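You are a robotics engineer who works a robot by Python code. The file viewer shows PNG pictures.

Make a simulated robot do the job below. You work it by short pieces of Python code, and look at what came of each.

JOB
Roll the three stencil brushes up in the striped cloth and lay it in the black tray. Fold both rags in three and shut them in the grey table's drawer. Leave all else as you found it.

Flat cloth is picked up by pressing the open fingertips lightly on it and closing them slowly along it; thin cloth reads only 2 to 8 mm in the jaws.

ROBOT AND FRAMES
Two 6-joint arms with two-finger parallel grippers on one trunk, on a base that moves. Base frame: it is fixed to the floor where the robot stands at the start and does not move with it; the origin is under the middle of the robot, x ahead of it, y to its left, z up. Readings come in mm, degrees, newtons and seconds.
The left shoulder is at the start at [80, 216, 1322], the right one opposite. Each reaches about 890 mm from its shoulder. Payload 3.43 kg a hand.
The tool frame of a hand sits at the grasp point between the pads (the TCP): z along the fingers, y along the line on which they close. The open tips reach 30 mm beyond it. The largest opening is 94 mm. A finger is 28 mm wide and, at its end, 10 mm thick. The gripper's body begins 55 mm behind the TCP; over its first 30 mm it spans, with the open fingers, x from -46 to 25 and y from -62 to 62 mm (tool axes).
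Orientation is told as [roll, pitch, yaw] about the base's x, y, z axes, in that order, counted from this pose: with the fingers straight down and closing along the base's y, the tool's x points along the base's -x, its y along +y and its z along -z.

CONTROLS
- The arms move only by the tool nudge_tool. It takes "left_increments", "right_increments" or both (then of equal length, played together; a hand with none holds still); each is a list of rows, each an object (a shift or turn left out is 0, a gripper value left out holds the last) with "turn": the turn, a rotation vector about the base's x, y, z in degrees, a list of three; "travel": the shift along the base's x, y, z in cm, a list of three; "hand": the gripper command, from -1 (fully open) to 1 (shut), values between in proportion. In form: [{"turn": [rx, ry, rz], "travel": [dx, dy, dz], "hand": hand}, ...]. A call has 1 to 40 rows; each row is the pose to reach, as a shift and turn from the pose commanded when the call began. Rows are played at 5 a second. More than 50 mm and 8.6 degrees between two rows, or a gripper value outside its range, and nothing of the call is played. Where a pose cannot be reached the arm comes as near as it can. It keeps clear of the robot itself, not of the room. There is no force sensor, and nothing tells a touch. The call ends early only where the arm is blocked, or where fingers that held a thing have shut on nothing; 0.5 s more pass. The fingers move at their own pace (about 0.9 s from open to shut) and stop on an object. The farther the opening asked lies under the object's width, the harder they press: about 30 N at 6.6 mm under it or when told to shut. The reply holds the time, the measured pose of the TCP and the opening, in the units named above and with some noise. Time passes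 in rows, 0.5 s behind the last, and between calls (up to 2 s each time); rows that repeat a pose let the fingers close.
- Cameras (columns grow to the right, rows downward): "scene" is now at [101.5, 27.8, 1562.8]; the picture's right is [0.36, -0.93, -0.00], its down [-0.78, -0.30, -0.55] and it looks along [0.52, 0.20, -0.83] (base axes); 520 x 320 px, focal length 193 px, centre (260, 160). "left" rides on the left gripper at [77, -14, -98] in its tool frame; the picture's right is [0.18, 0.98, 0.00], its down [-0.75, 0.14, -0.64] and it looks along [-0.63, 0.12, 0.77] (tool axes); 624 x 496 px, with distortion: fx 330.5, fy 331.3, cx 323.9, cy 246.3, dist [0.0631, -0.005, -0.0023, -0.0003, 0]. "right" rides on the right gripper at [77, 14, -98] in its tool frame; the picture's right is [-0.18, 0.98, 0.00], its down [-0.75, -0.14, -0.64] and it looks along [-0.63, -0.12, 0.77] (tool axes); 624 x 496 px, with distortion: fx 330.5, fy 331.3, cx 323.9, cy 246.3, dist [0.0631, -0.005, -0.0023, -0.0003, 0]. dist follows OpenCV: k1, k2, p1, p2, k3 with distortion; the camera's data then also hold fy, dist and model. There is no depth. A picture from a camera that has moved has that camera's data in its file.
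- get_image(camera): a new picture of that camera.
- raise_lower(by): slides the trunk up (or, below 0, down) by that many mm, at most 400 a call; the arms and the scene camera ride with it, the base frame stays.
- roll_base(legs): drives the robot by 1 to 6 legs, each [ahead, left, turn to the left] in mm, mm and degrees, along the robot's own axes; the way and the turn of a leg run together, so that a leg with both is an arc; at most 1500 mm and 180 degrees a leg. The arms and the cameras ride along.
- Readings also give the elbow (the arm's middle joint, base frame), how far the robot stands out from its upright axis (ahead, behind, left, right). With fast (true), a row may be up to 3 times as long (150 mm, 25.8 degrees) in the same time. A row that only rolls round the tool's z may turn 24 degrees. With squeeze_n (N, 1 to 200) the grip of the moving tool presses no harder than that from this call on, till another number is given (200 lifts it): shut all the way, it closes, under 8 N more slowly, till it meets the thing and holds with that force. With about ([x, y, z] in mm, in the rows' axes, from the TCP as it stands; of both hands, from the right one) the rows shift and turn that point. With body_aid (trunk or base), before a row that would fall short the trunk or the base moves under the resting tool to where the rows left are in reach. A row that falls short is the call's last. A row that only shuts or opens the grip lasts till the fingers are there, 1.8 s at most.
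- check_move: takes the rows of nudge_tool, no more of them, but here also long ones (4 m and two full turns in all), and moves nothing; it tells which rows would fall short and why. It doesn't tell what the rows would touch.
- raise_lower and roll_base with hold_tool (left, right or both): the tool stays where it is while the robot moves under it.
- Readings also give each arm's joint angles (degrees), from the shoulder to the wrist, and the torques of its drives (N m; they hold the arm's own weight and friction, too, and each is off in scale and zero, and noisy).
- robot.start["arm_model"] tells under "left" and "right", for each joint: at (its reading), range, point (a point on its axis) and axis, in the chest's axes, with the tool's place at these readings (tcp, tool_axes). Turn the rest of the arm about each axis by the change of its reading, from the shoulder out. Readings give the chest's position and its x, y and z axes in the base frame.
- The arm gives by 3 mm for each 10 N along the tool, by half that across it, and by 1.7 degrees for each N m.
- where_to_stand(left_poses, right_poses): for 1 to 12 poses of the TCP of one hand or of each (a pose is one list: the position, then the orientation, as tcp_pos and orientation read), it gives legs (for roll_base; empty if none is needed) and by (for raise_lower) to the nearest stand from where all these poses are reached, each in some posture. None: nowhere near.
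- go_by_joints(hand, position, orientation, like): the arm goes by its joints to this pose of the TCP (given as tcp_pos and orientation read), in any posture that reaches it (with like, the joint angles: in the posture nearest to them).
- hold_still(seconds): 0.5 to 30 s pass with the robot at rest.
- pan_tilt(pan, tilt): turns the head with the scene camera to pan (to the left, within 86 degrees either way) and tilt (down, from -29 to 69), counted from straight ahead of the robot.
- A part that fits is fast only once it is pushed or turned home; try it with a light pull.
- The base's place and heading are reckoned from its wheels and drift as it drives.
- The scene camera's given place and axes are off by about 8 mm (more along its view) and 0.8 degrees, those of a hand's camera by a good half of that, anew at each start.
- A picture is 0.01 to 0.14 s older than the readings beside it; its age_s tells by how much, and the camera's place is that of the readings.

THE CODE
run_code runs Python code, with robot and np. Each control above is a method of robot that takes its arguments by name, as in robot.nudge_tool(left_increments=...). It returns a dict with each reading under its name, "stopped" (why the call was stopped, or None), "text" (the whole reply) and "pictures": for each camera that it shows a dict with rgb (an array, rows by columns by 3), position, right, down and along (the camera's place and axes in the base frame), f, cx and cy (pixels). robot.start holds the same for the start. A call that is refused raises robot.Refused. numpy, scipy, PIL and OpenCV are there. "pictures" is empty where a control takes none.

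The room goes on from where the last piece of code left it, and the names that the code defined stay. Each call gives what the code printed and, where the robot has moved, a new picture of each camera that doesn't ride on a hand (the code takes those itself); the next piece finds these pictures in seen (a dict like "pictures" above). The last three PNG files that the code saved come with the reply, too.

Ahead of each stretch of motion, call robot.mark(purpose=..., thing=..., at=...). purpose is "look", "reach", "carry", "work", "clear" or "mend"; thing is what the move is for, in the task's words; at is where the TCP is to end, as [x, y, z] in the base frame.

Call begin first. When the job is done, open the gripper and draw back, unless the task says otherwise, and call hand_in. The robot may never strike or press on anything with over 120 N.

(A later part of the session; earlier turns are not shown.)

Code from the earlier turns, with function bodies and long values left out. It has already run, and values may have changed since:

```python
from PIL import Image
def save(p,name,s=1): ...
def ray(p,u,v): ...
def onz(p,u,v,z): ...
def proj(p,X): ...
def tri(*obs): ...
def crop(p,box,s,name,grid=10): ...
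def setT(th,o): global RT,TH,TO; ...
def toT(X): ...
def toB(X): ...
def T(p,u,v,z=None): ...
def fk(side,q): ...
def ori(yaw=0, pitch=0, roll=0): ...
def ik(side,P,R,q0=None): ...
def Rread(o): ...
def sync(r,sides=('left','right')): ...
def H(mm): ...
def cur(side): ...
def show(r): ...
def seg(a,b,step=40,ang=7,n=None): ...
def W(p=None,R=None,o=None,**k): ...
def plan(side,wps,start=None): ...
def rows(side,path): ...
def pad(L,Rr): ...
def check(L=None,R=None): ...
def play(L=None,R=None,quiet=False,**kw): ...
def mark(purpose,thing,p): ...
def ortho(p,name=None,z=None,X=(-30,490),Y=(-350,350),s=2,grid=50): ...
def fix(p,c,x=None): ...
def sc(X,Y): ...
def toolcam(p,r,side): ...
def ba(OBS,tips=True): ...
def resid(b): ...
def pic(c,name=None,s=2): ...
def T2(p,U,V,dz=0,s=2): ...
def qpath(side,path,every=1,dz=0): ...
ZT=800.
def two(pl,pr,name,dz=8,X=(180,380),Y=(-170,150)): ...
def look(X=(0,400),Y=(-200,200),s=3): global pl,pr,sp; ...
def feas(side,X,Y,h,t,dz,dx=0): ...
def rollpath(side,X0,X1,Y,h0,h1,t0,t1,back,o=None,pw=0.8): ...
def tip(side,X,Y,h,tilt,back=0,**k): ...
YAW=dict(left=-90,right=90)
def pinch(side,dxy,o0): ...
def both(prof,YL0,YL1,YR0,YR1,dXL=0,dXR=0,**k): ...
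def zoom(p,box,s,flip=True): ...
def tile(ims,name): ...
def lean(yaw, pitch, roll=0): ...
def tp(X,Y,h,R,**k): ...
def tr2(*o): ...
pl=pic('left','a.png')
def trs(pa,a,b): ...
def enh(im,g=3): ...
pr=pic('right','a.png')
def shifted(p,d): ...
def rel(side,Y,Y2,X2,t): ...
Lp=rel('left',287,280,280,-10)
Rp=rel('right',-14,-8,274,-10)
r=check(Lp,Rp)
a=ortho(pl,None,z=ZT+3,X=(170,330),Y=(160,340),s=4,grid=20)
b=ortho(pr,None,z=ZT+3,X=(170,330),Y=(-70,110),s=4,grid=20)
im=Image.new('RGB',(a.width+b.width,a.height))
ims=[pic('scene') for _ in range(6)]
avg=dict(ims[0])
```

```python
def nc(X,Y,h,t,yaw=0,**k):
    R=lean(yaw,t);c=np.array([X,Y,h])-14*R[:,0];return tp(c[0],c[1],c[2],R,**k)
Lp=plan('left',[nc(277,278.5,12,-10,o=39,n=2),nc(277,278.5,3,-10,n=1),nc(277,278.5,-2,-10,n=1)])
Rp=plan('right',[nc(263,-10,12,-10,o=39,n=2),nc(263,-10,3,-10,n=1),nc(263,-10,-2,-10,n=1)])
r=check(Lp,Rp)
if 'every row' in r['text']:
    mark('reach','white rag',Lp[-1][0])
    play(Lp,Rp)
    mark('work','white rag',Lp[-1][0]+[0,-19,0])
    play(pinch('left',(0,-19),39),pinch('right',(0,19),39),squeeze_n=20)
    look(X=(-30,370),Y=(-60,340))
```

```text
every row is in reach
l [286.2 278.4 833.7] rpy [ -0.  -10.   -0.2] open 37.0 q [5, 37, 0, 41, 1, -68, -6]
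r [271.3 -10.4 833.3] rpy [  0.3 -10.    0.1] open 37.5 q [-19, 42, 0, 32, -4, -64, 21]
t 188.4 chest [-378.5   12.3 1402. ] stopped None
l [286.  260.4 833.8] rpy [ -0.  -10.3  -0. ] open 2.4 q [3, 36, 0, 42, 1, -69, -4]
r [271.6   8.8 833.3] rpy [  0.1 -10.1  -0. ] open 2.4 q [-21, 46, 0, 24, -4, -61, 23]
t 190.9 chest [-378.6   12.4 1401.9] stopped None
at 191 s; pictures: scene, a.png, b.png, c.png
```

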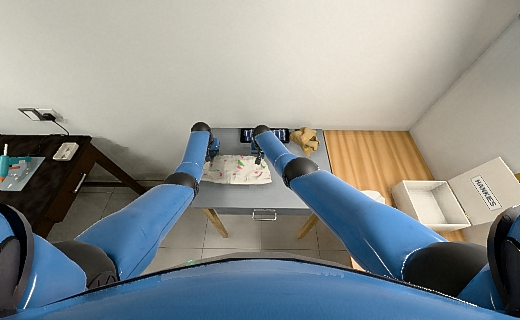

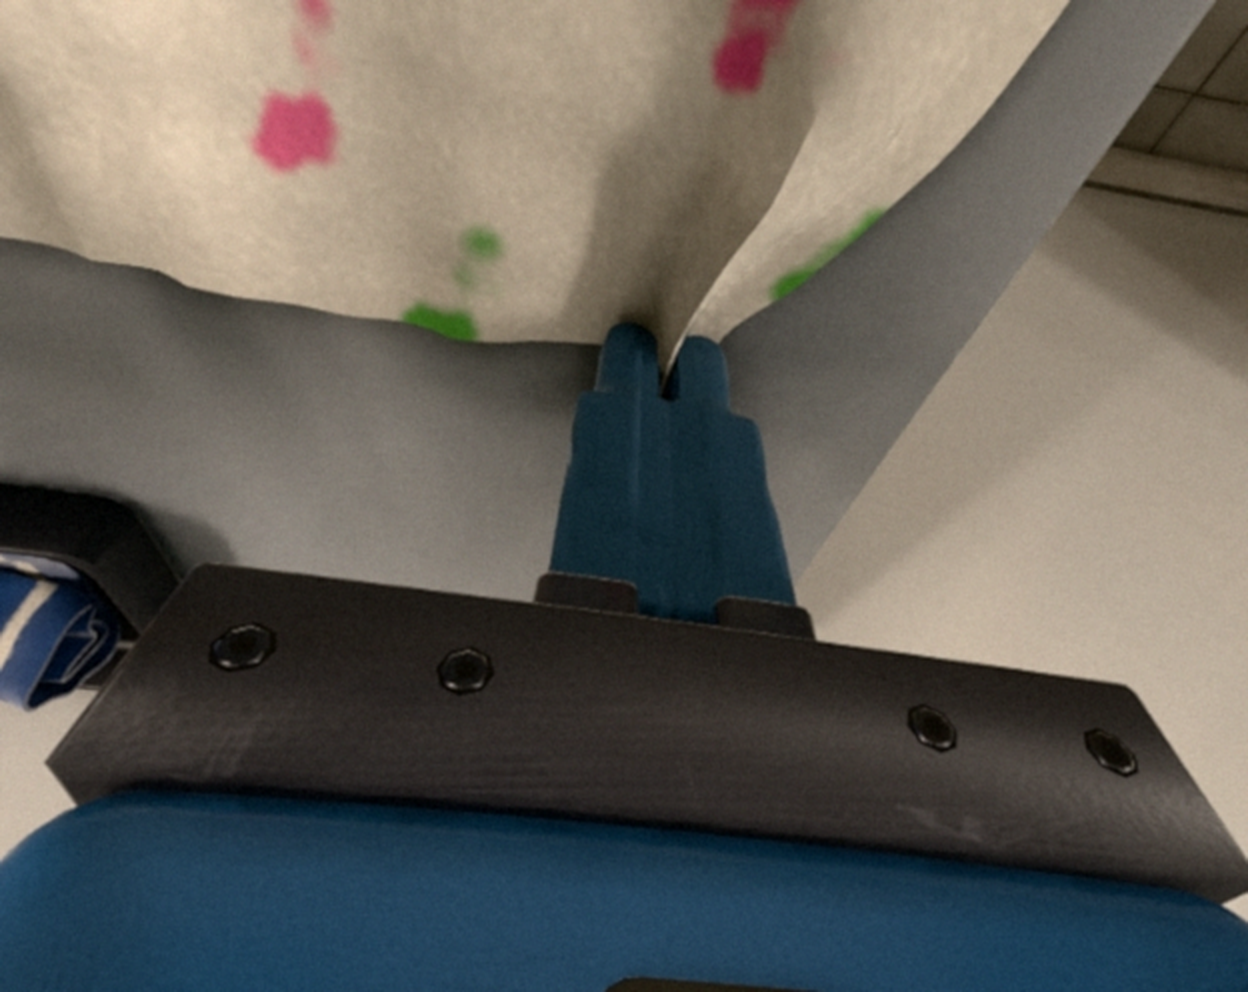

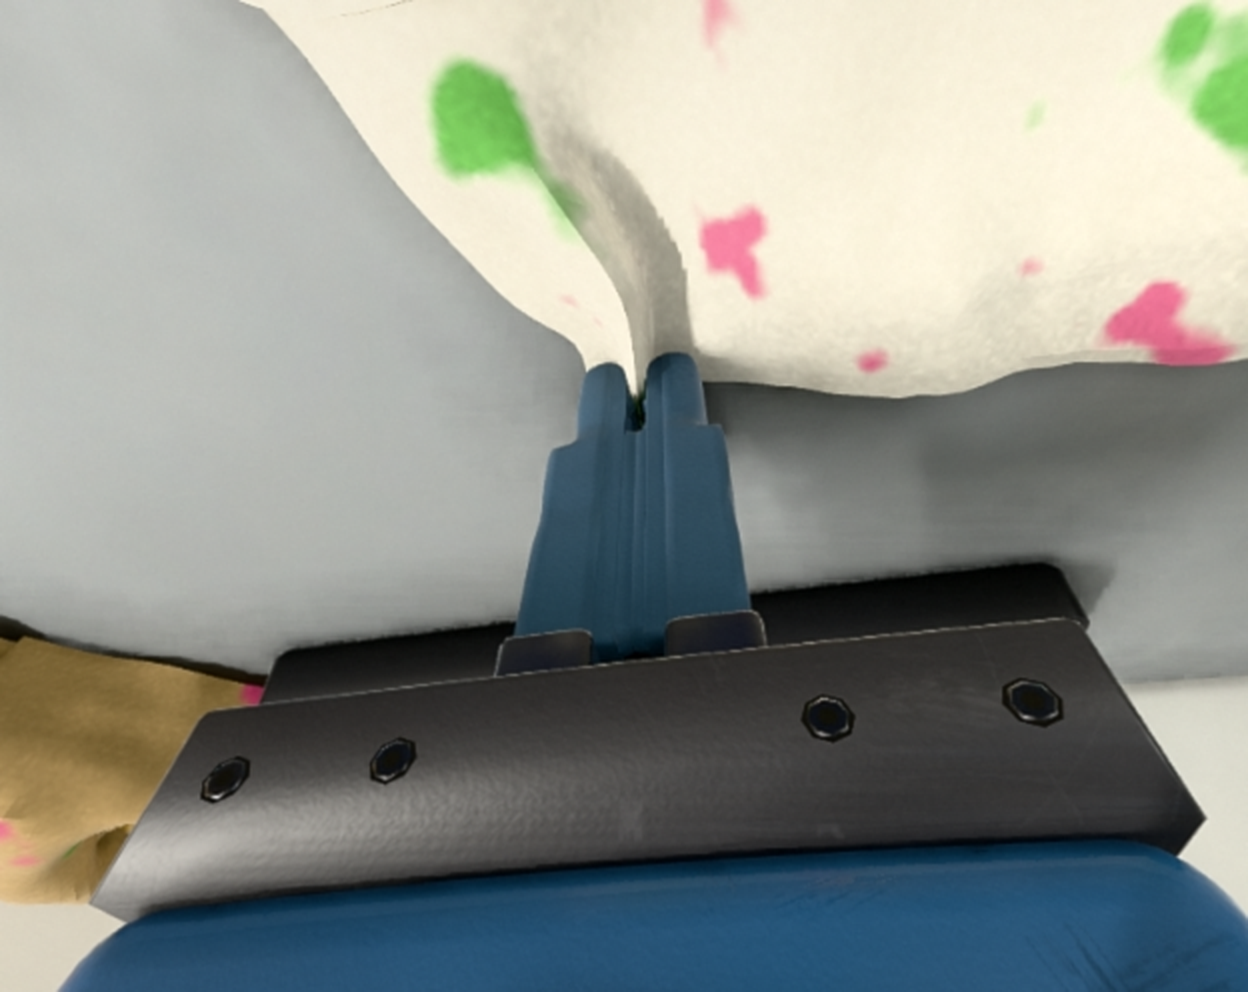

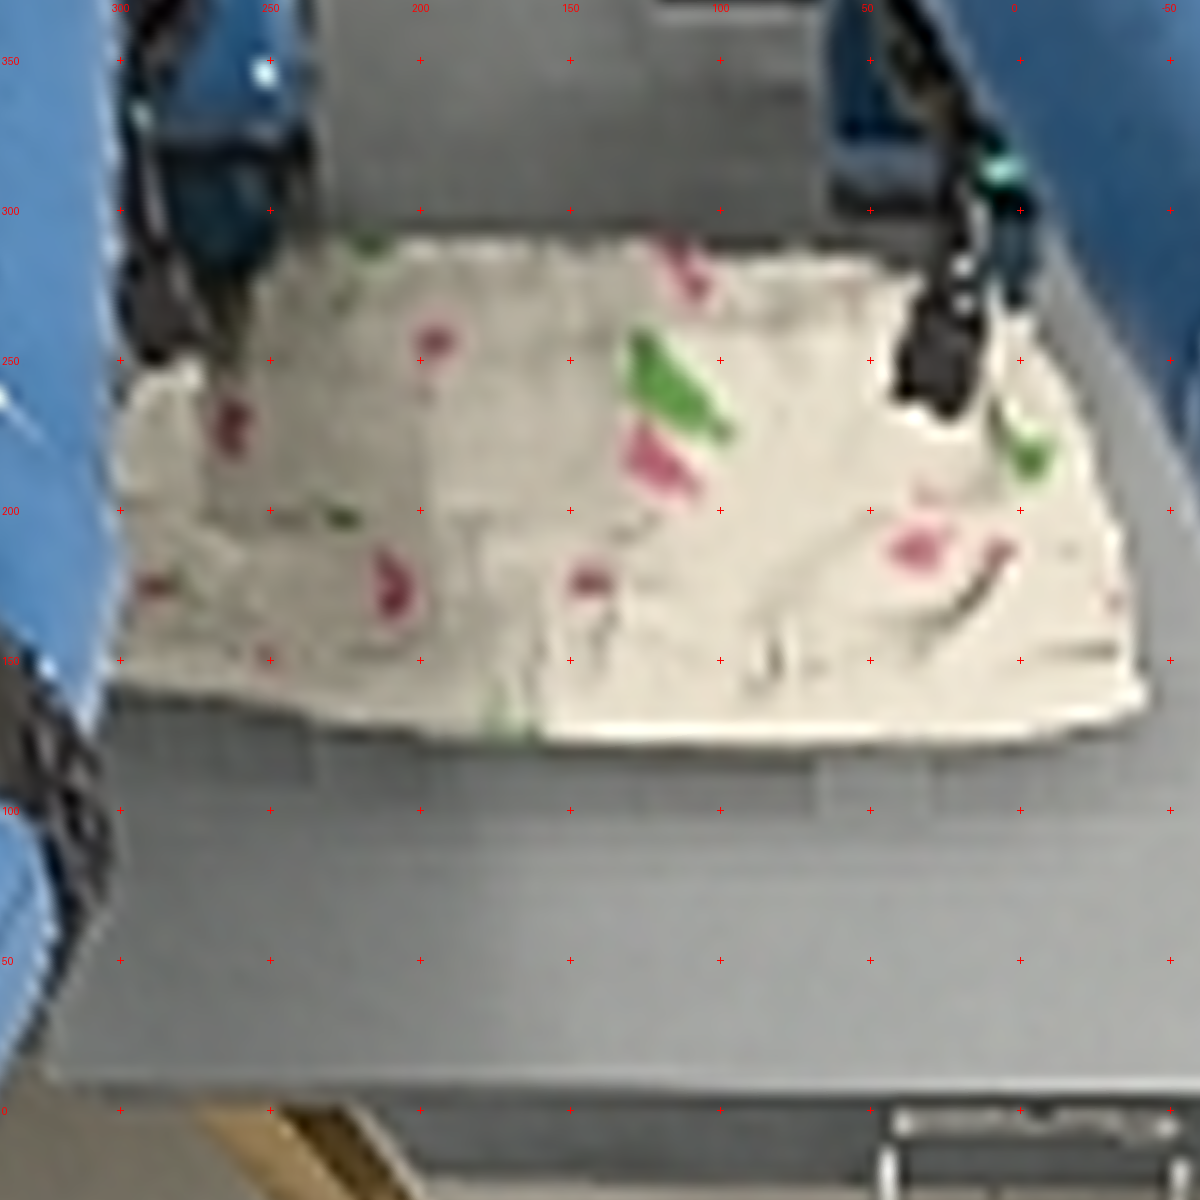

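```python
pr_=[(0,12,-12),(.06,28,-16),(.18,44,-21),(.36,55,-26),(.56,57,-31),(.76,48,-35),(.92,34,-38)]
def foldpath(side,X0,X1,Y0,Y1,pr_):
    return plan(side,[nc(X0+(X1-X0)*u,Y0+(Y1-Y0)*u,h,t,n=1) for u,h,t in pr_])
Lp=foldpath('left',277,147,259.5,263,pr_);Rp=foldpath('right',263,139,9,10,pr_)
r=check(Lp,Rp)
if 'every row' in r['text']:
    mark('work','white rag',Lp[-1][0])
    play(Lp,Rp)
    look(X=(-30,370),Y=(-60,340))
```

```text
every row is in reach
l [150.  262.8 866.3] rpy [  0.4 -38.1  -0.2] open 2.4 q [6, -5, 0, 100, 4, -57, -7]
r [140.9   9.9 866.6] rpy [  0.6 -38.2  -0.2] open 2.4 q [-34, 3, 0, 91, -23, -63, 39]
t 192.9 chest [-376.2   12.6 1401.8] stopped None
at 193 s; pictures: scene, a.png, b.png, c.png
```

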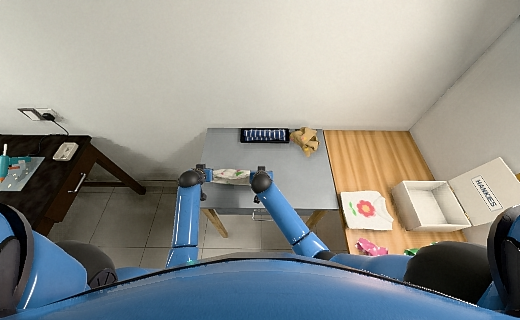

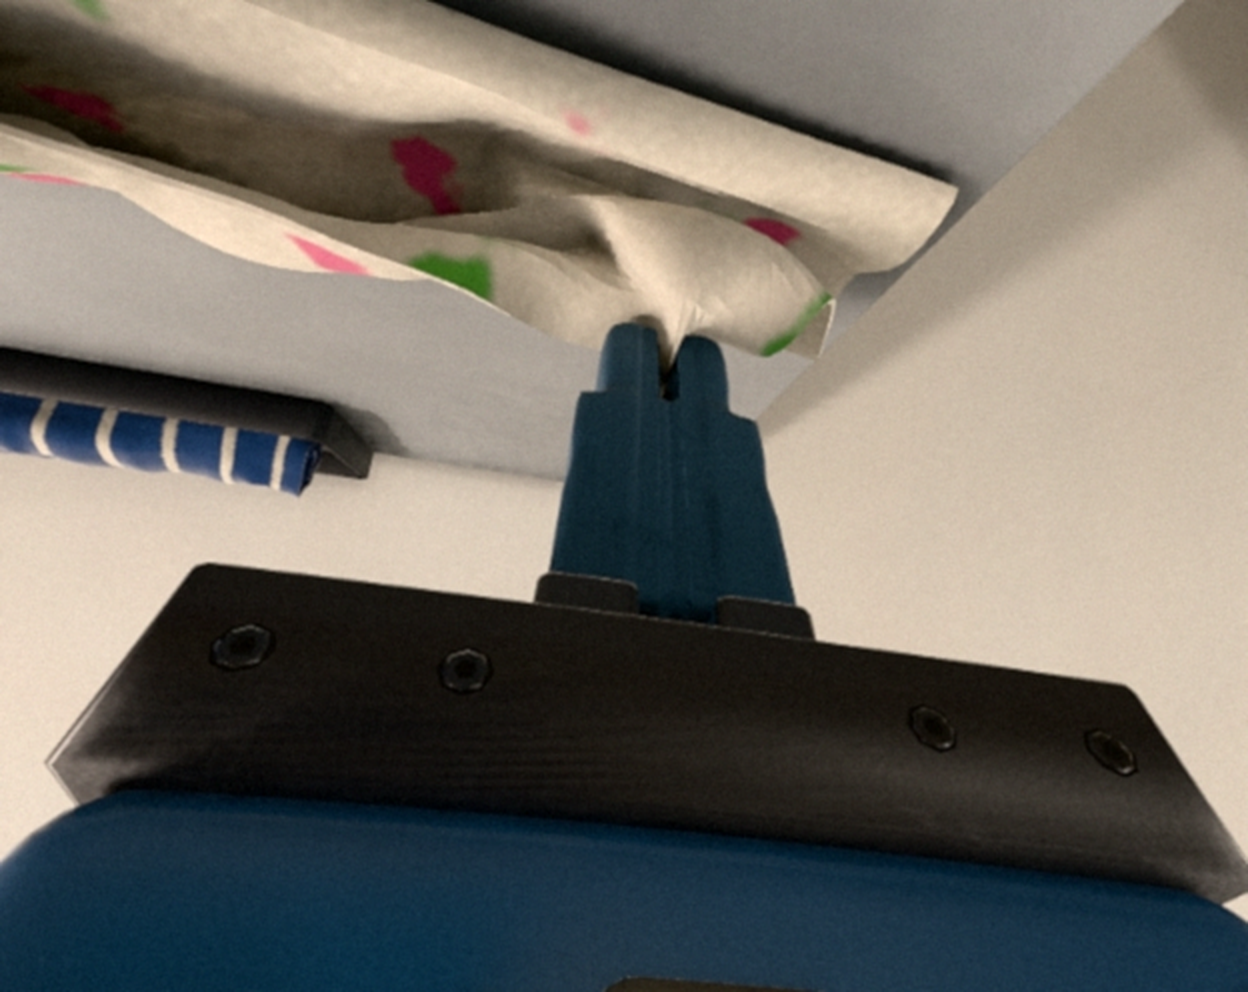

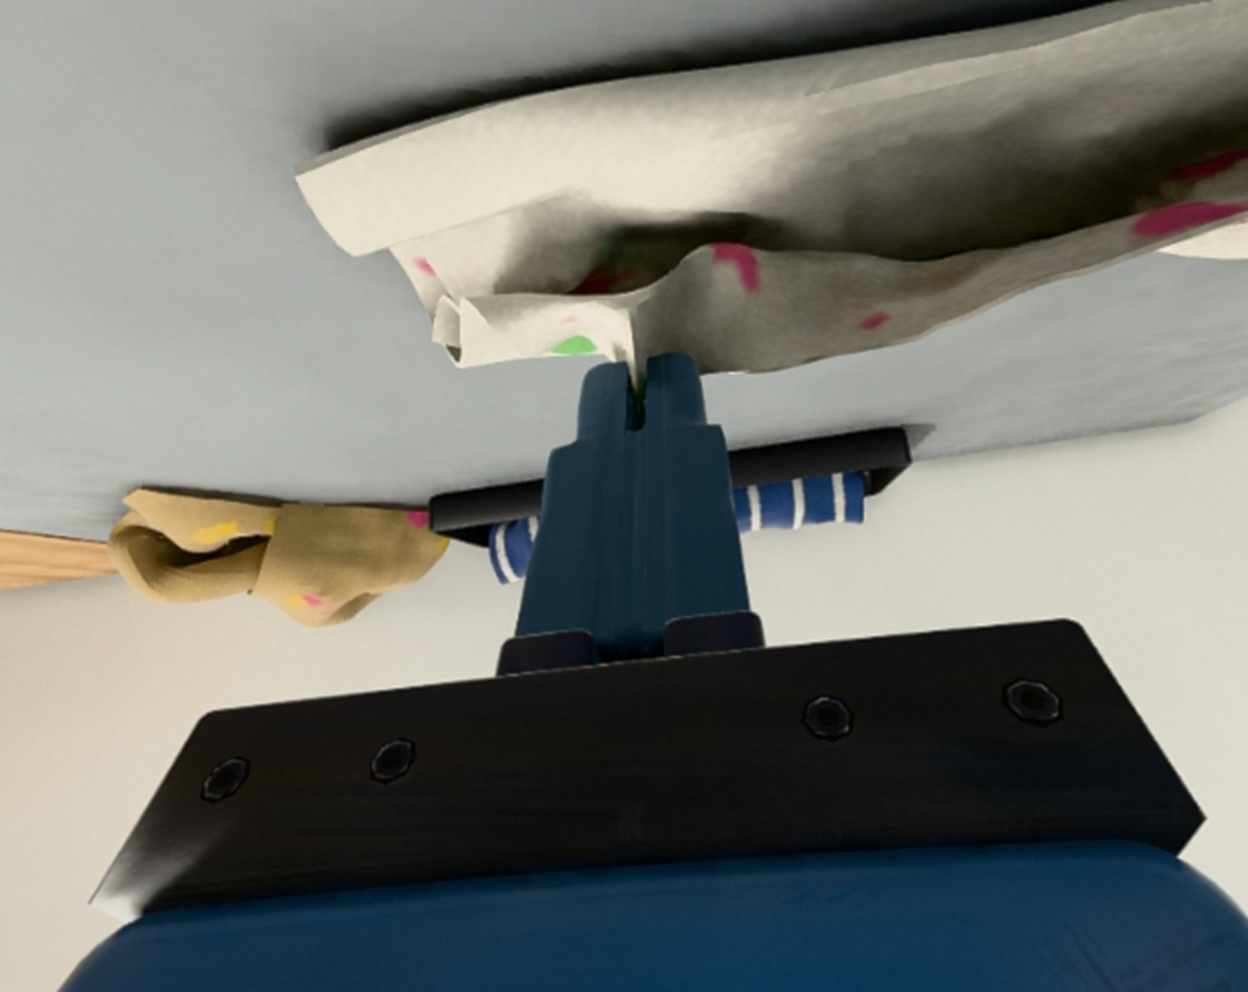

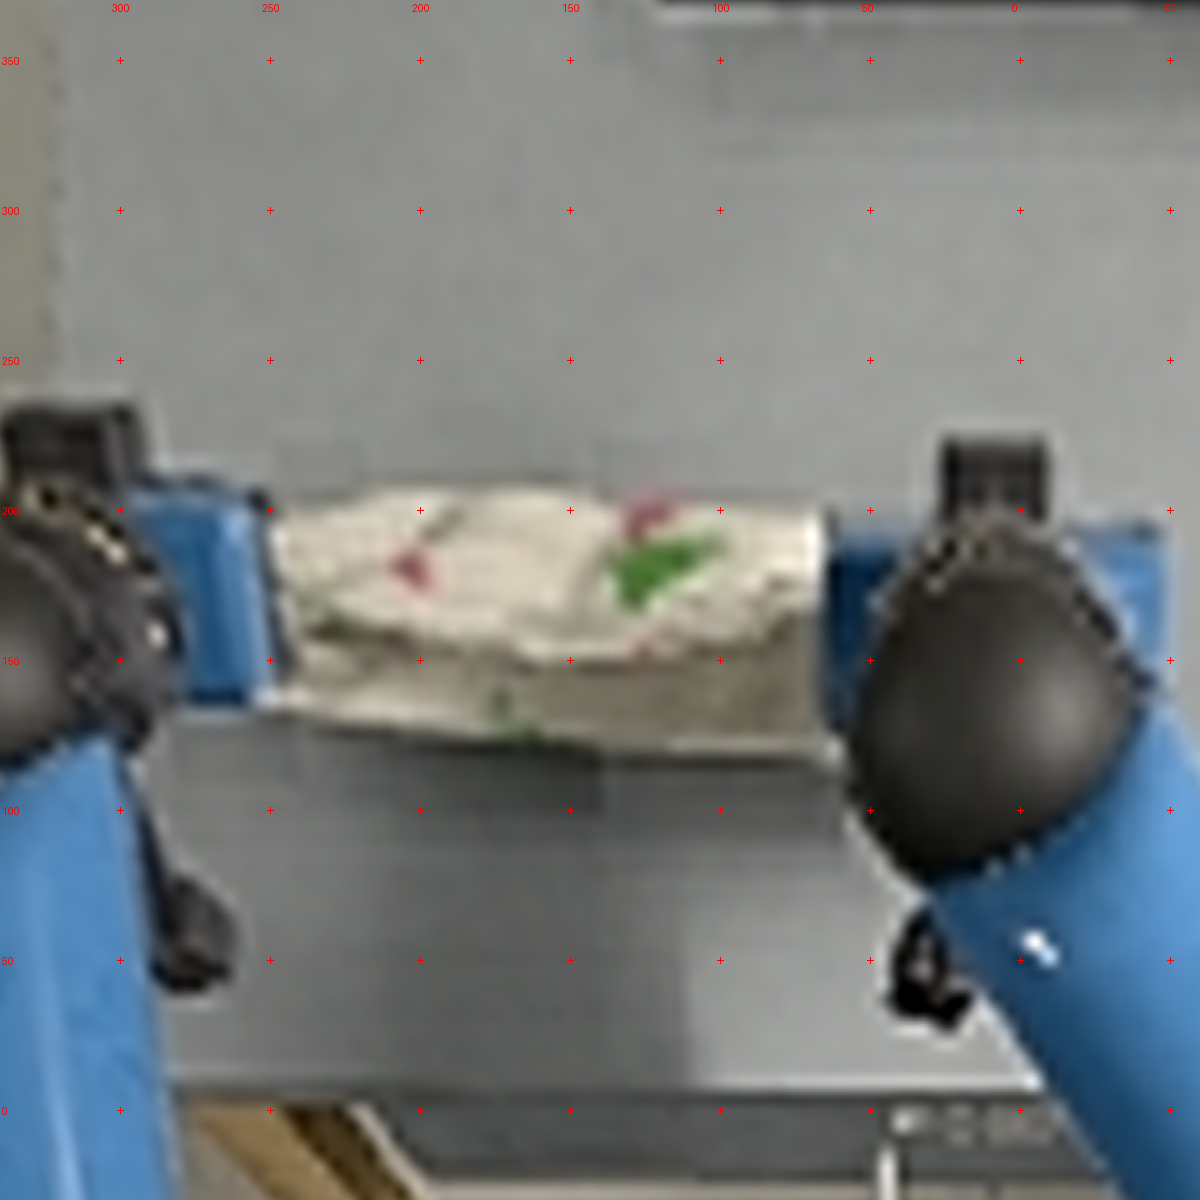

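```python
Lp=plan('left',[nc(152,264,23,-40,n=1),nc(149,265,13,-42,n=1)]);Rp=plan('right',[nc(144,9,23,-40,n=1),nc(141,8,13,-42,n=1)])
r=check(Lp,Rp)
if 'every row' in r['text']:
    mark('work','white rag',Lp[-1][0])
    play(Lp,Rp)
    look(X=(-30,370),Y=(-60,340))
```

```text
every row is in reach
l [138.9 264.7 844.7] rpy [  0.4 -41.8  -0.3] open 2.4 q [6, -8, 0, 98, 6, -48, -9]
r [130.5   8.2 845.3] rpy [  0.6 -41.9  -0.3] open 2.4 q [-36, 0, 0, 89, -28, -56, 45]
t 193.9 chest [-377.4   12.7 1401.9] stopped None
at 194 s; pictures: scene, a.png, b.png, c.png
```

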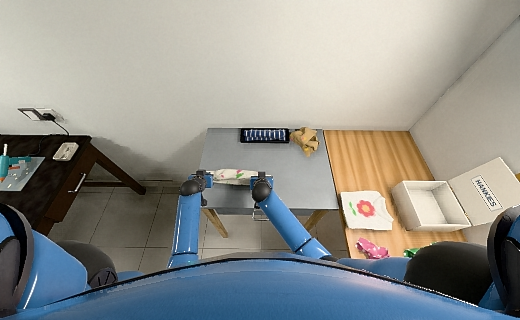

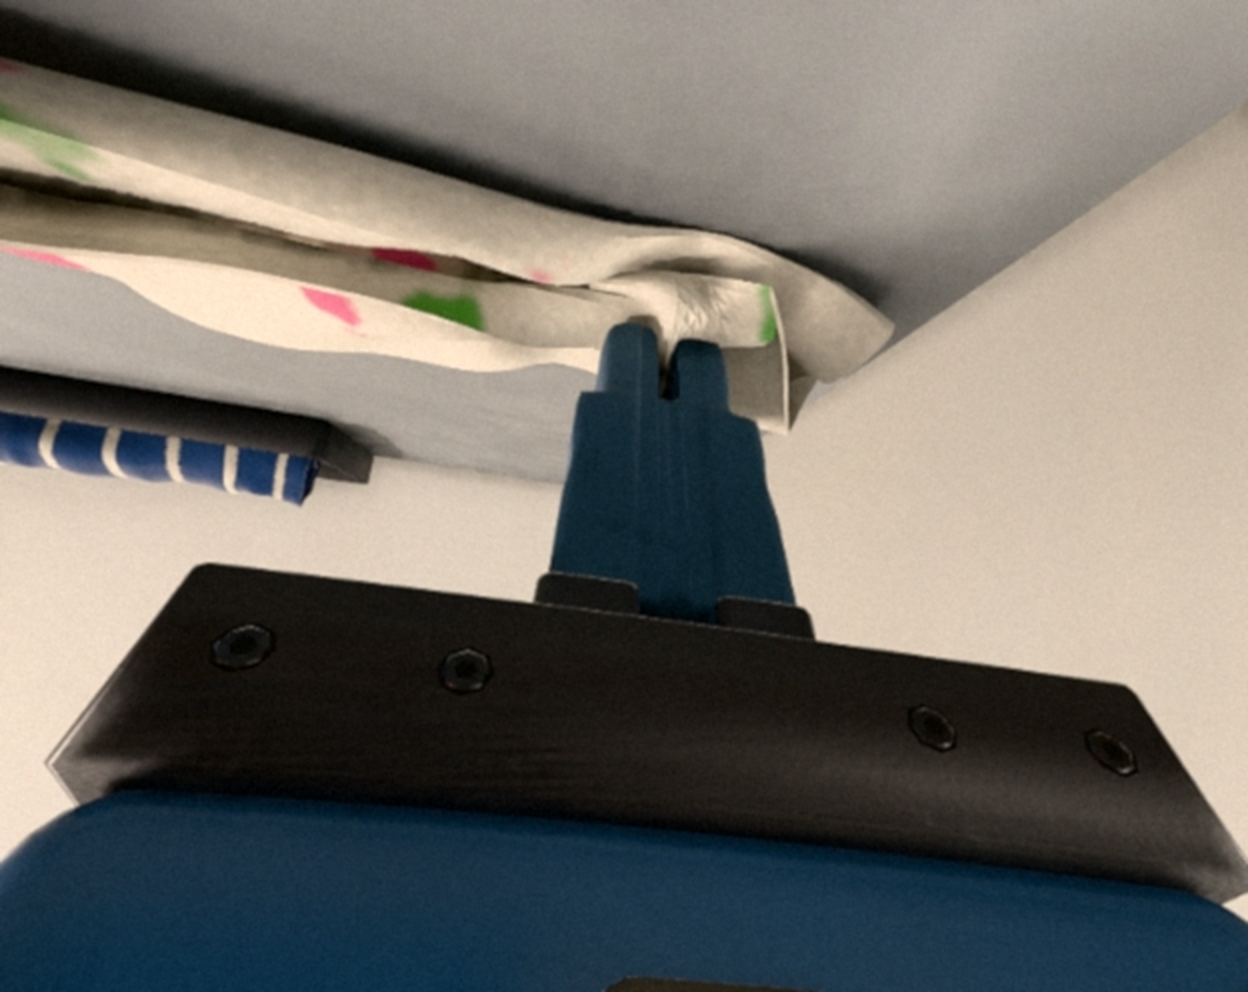

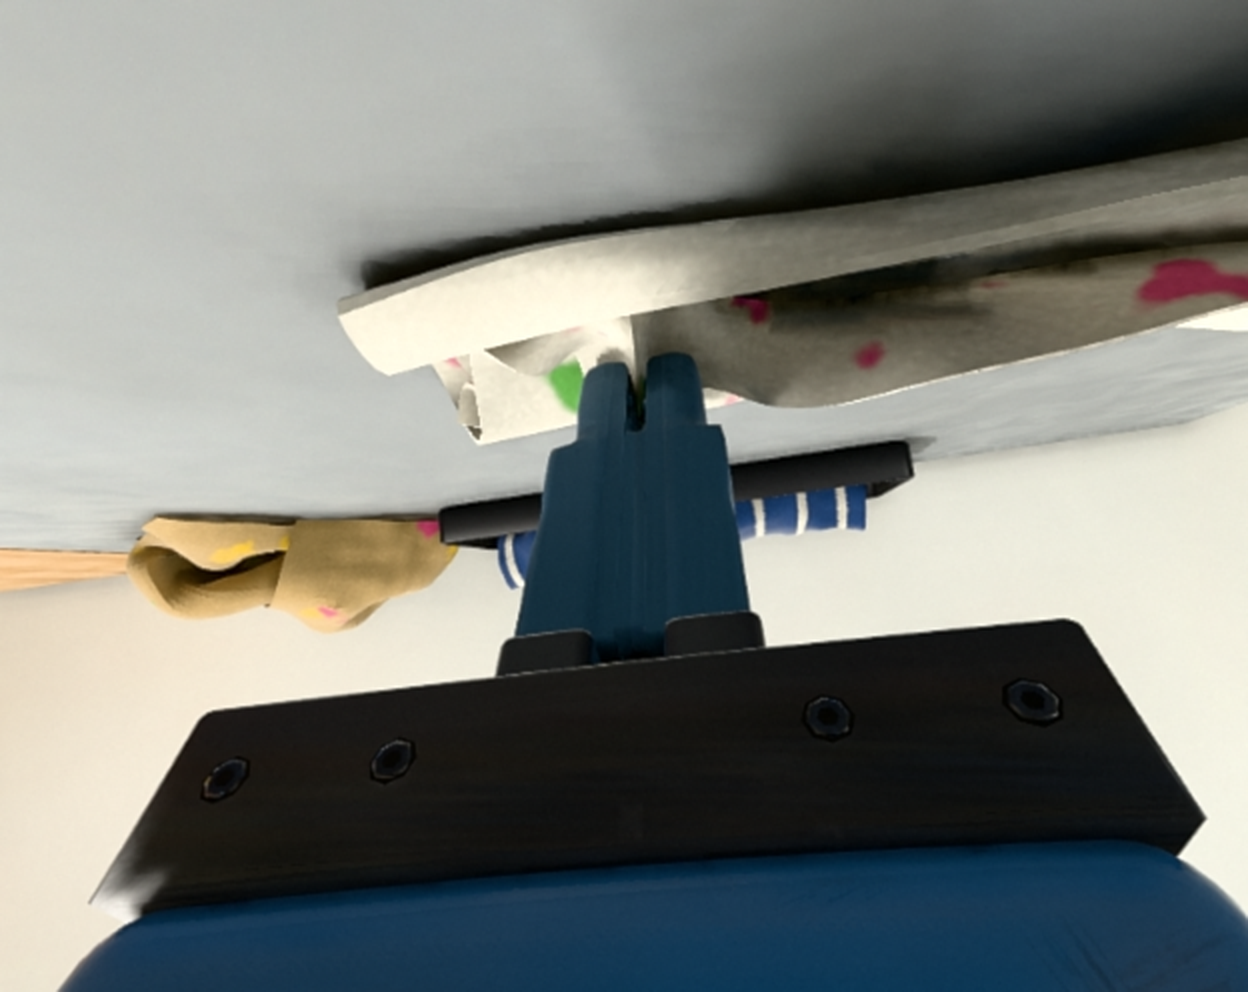

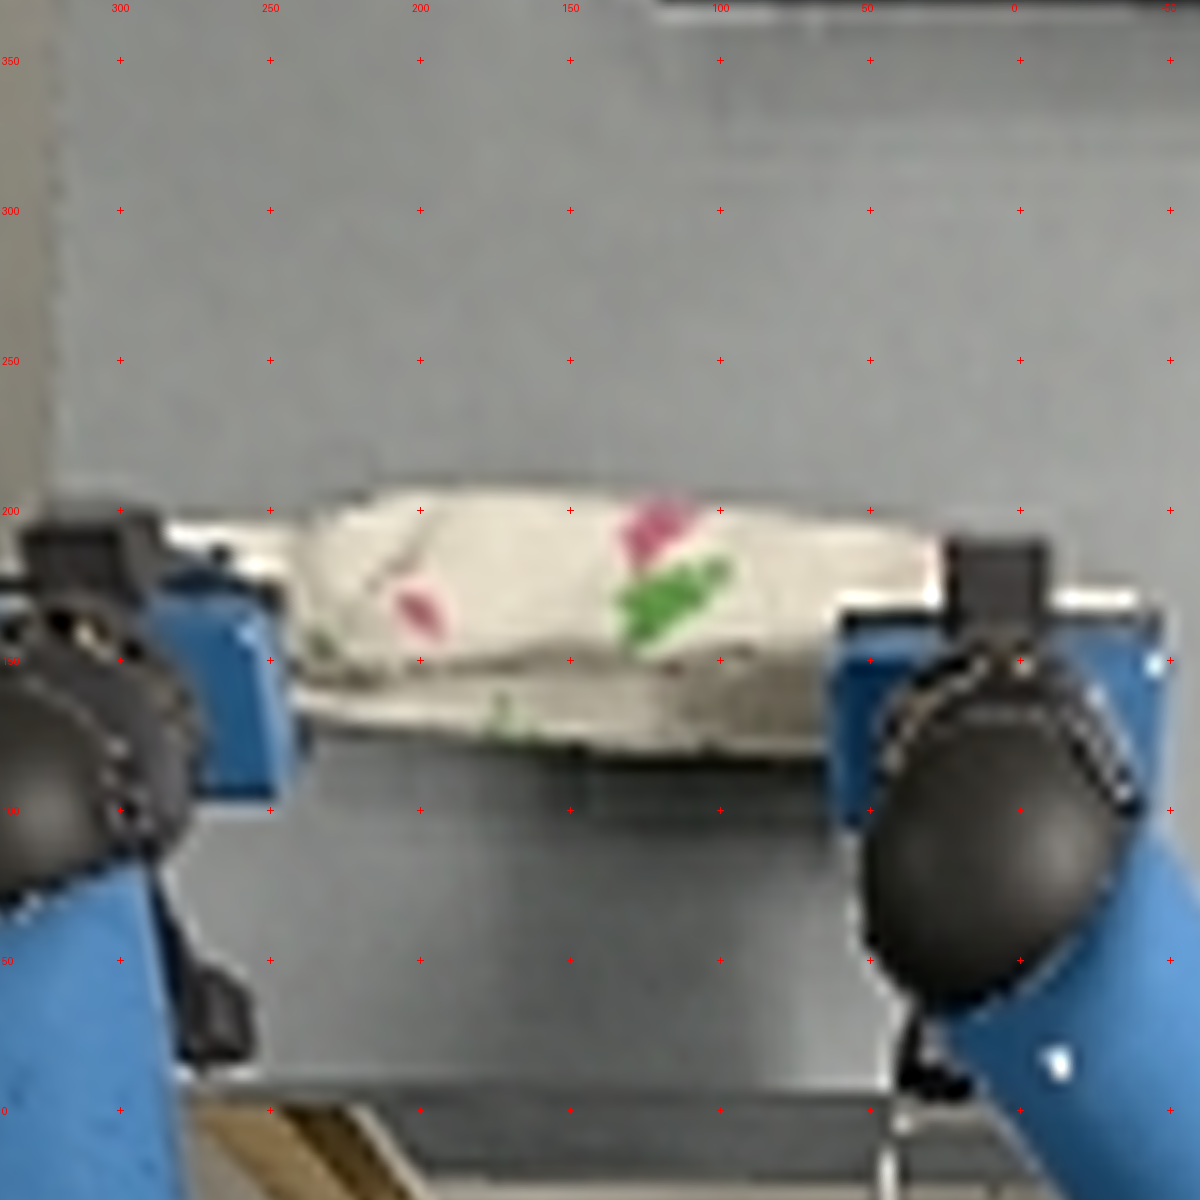

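```python
def rel2(side,X,Y,s):
    return plan(side,[nc(X,Y+s*7,14,-42,o=14,n=1),nc(X-2,Y+s*14,15,-42,o=28,n=1),nc(X-7,Y+s*19,16,-41,o=38,n=1),nc(X-18,Y+s*21,17,-39,n=1),nc(X-32,Y+s*23,21,-35,n=1),nc(X-44,Y+s*25,38,-30,n=1),nc(X-50,Y+s*27,70,-24,n=1)])
Lp=rel2('left',149,265,1);Rp=rel2('right',141,8,-1)
r=check(Lp,Rp)
if 'every row' in r['text']:
    mark('clear','white rag',Lp[-1][0])
    play(Lp,Rp)
    look(X=(-30,370),Y=(-60,340))
```

```text
every row is in reach
l [ 99.2 292.4 902.7] rpy [ -0.1 -24.1  -0.1] open 37.8 q [11, -5, 0, 111, 5, -82, -11]
r [ 91.4 -18.7 903.3] rpy [  0.5 -24.2  -0.2] open 38.1 q [-31, 0, 0, 106, -12, -85, 30]
t 195.9 chest [-375.8   13.  1401.8] stopped None
at 196 s; pictures: scene, a.png, b.png, c.png
```

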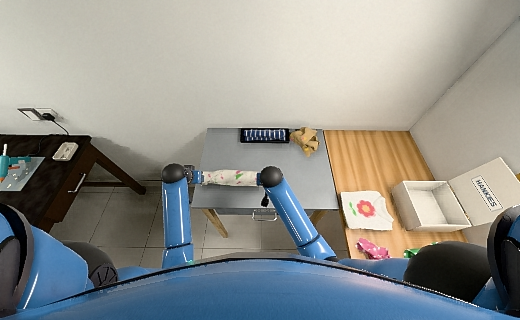

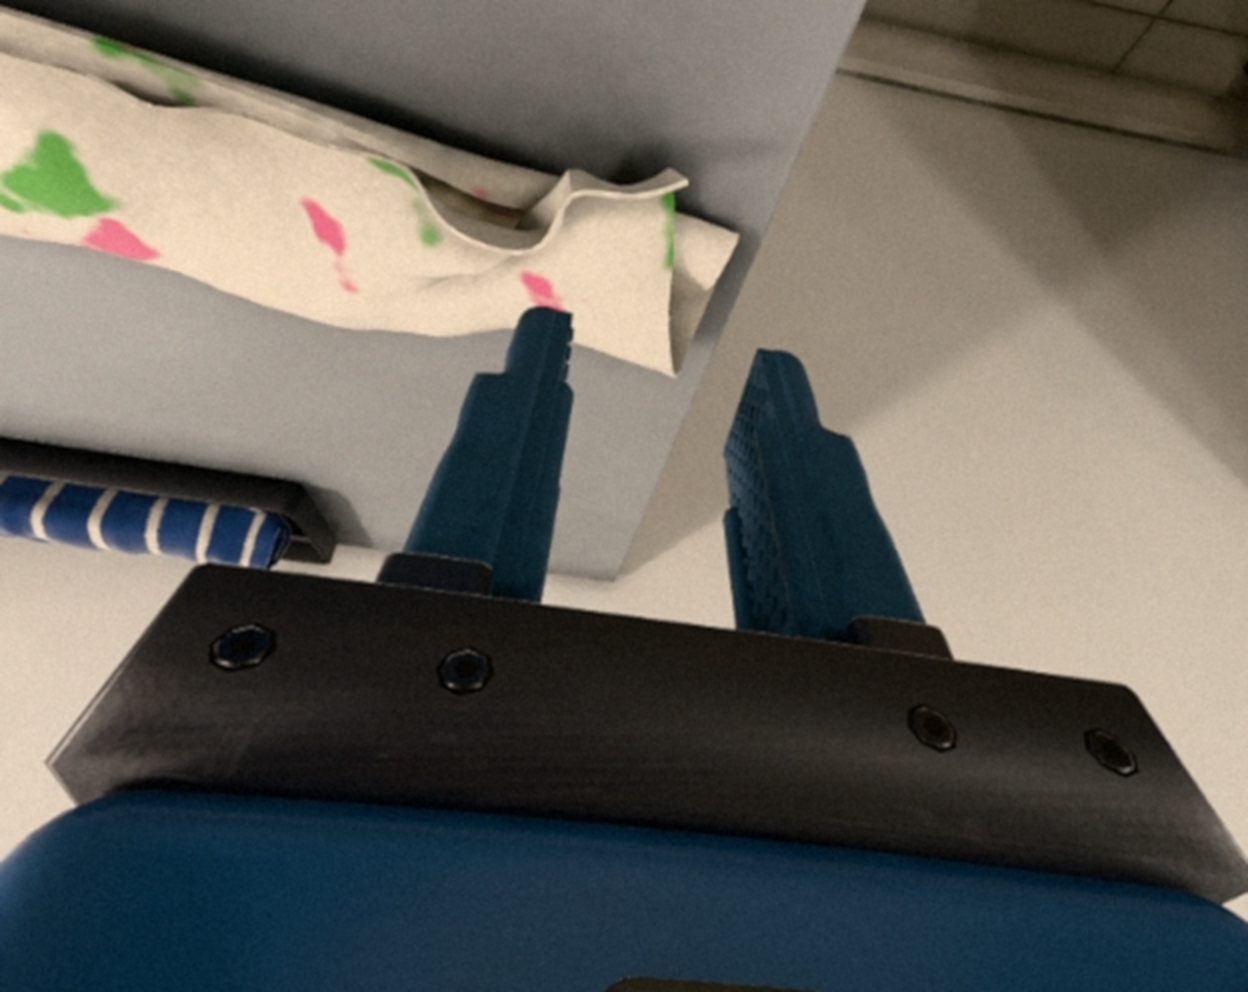

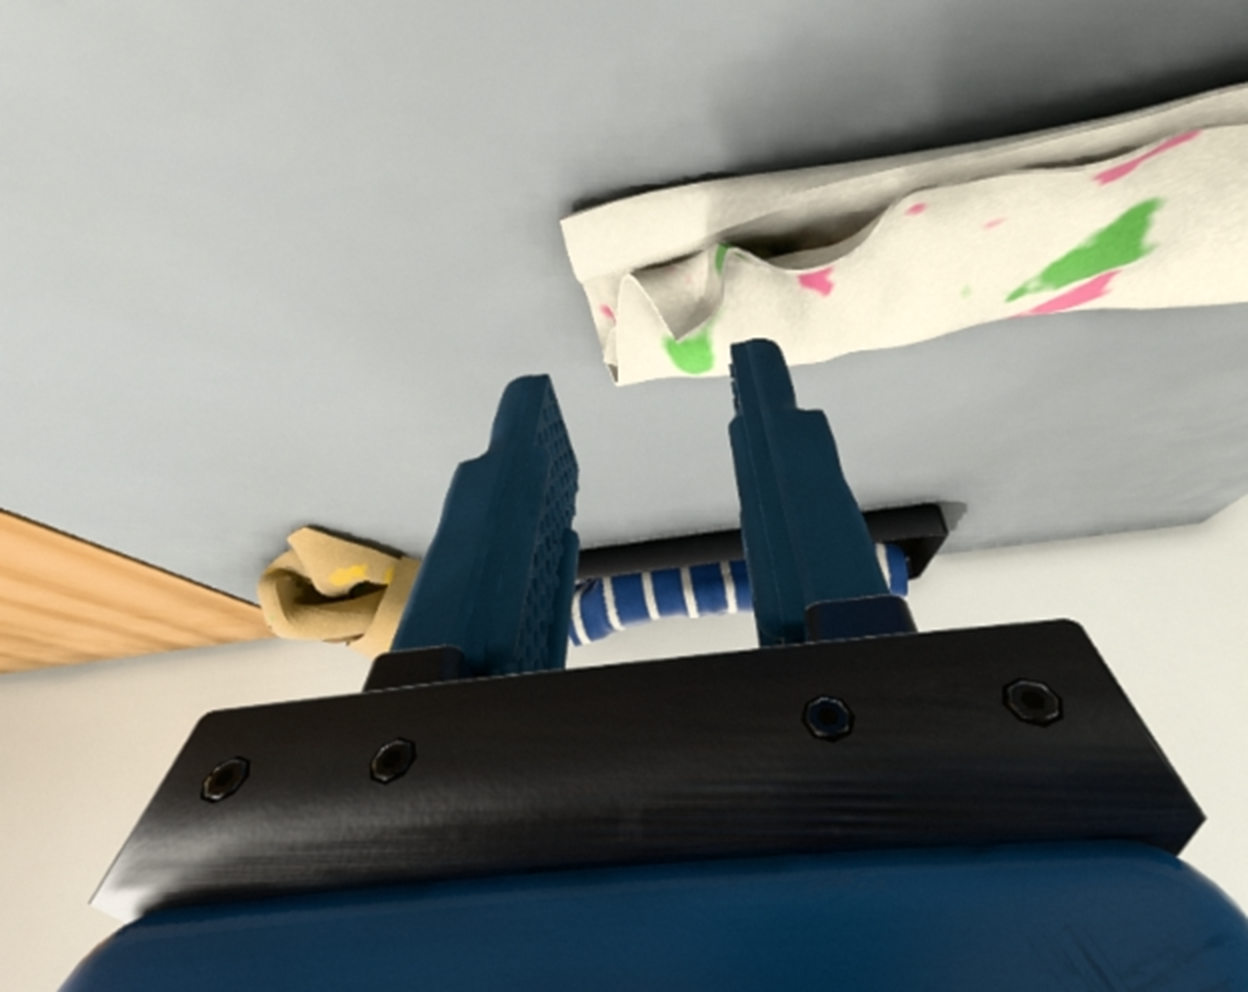

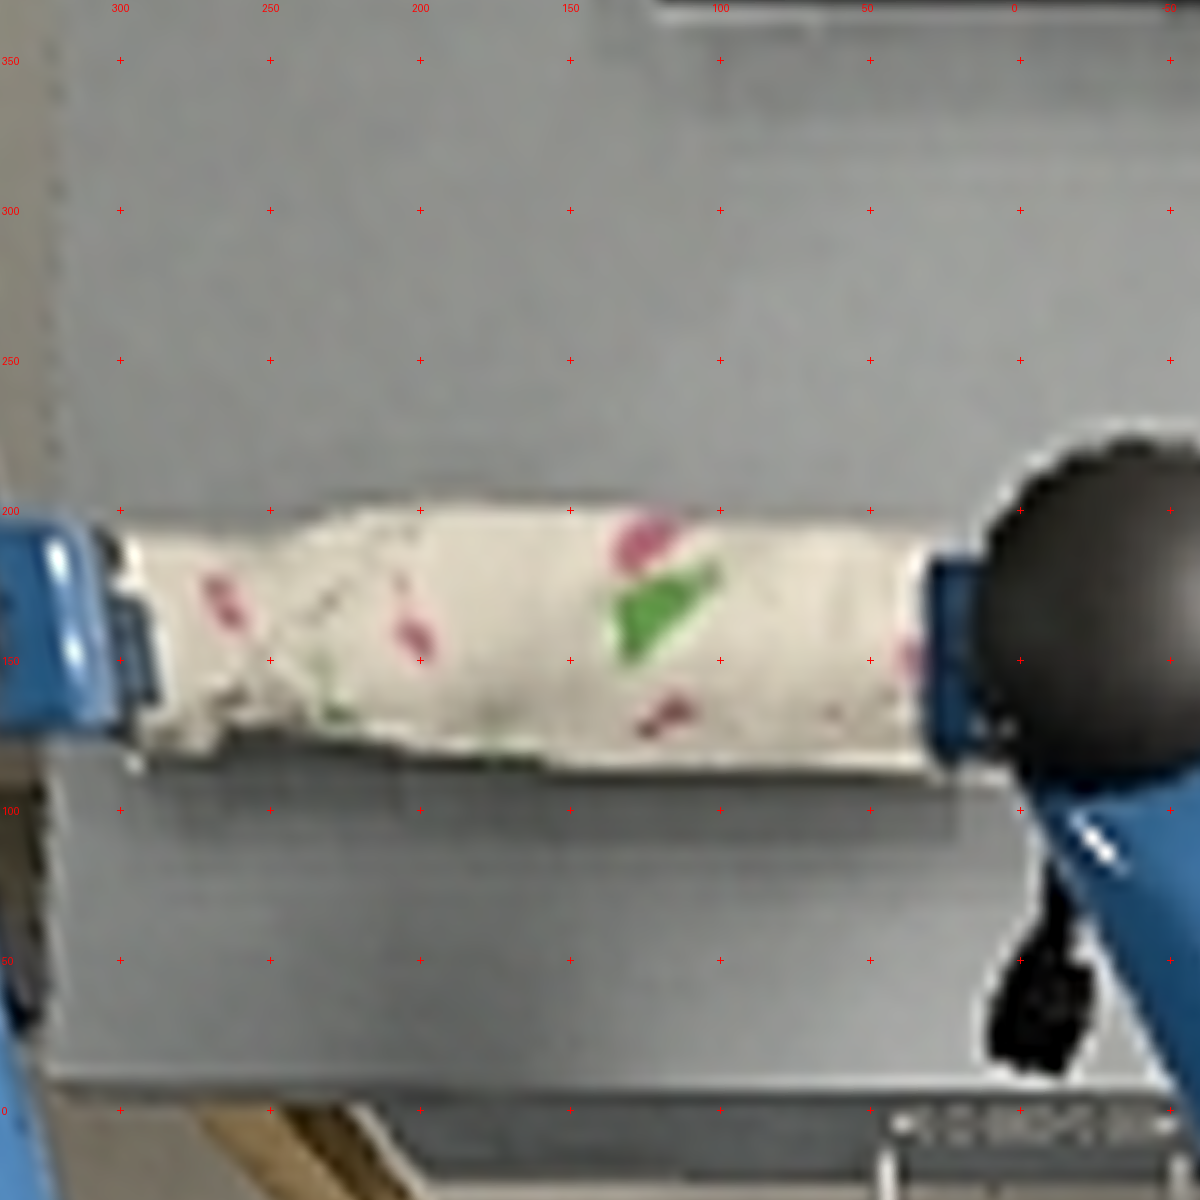

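```python
Image.fromarray(pl['rgb'][50:210,150:400]).rotate(180).resize((1250,800),Image.BICUBIC).save('a.png')
Image.fromarray(pr['rgb'][60:220,250:500]).rotate(180).resize((1250,800),Image.BICUBIC).save('b.png')
a=ortho(pl,None,z=ZT+10,X=(80,240),Y=(160,340),s=4,grid=20);b=ortho(pr,None,z=ZT+10,X=(80,240),Y=(-70,110),s=4,grid=20)
im=Image.new('RGB',(a.width+b.width,a.height));im.paste(a,(0,0));im.paste(b,(a.width,0));im.save('c.png')
```

```text
at 196 s; pictures: a.png, b.png, c.png
```

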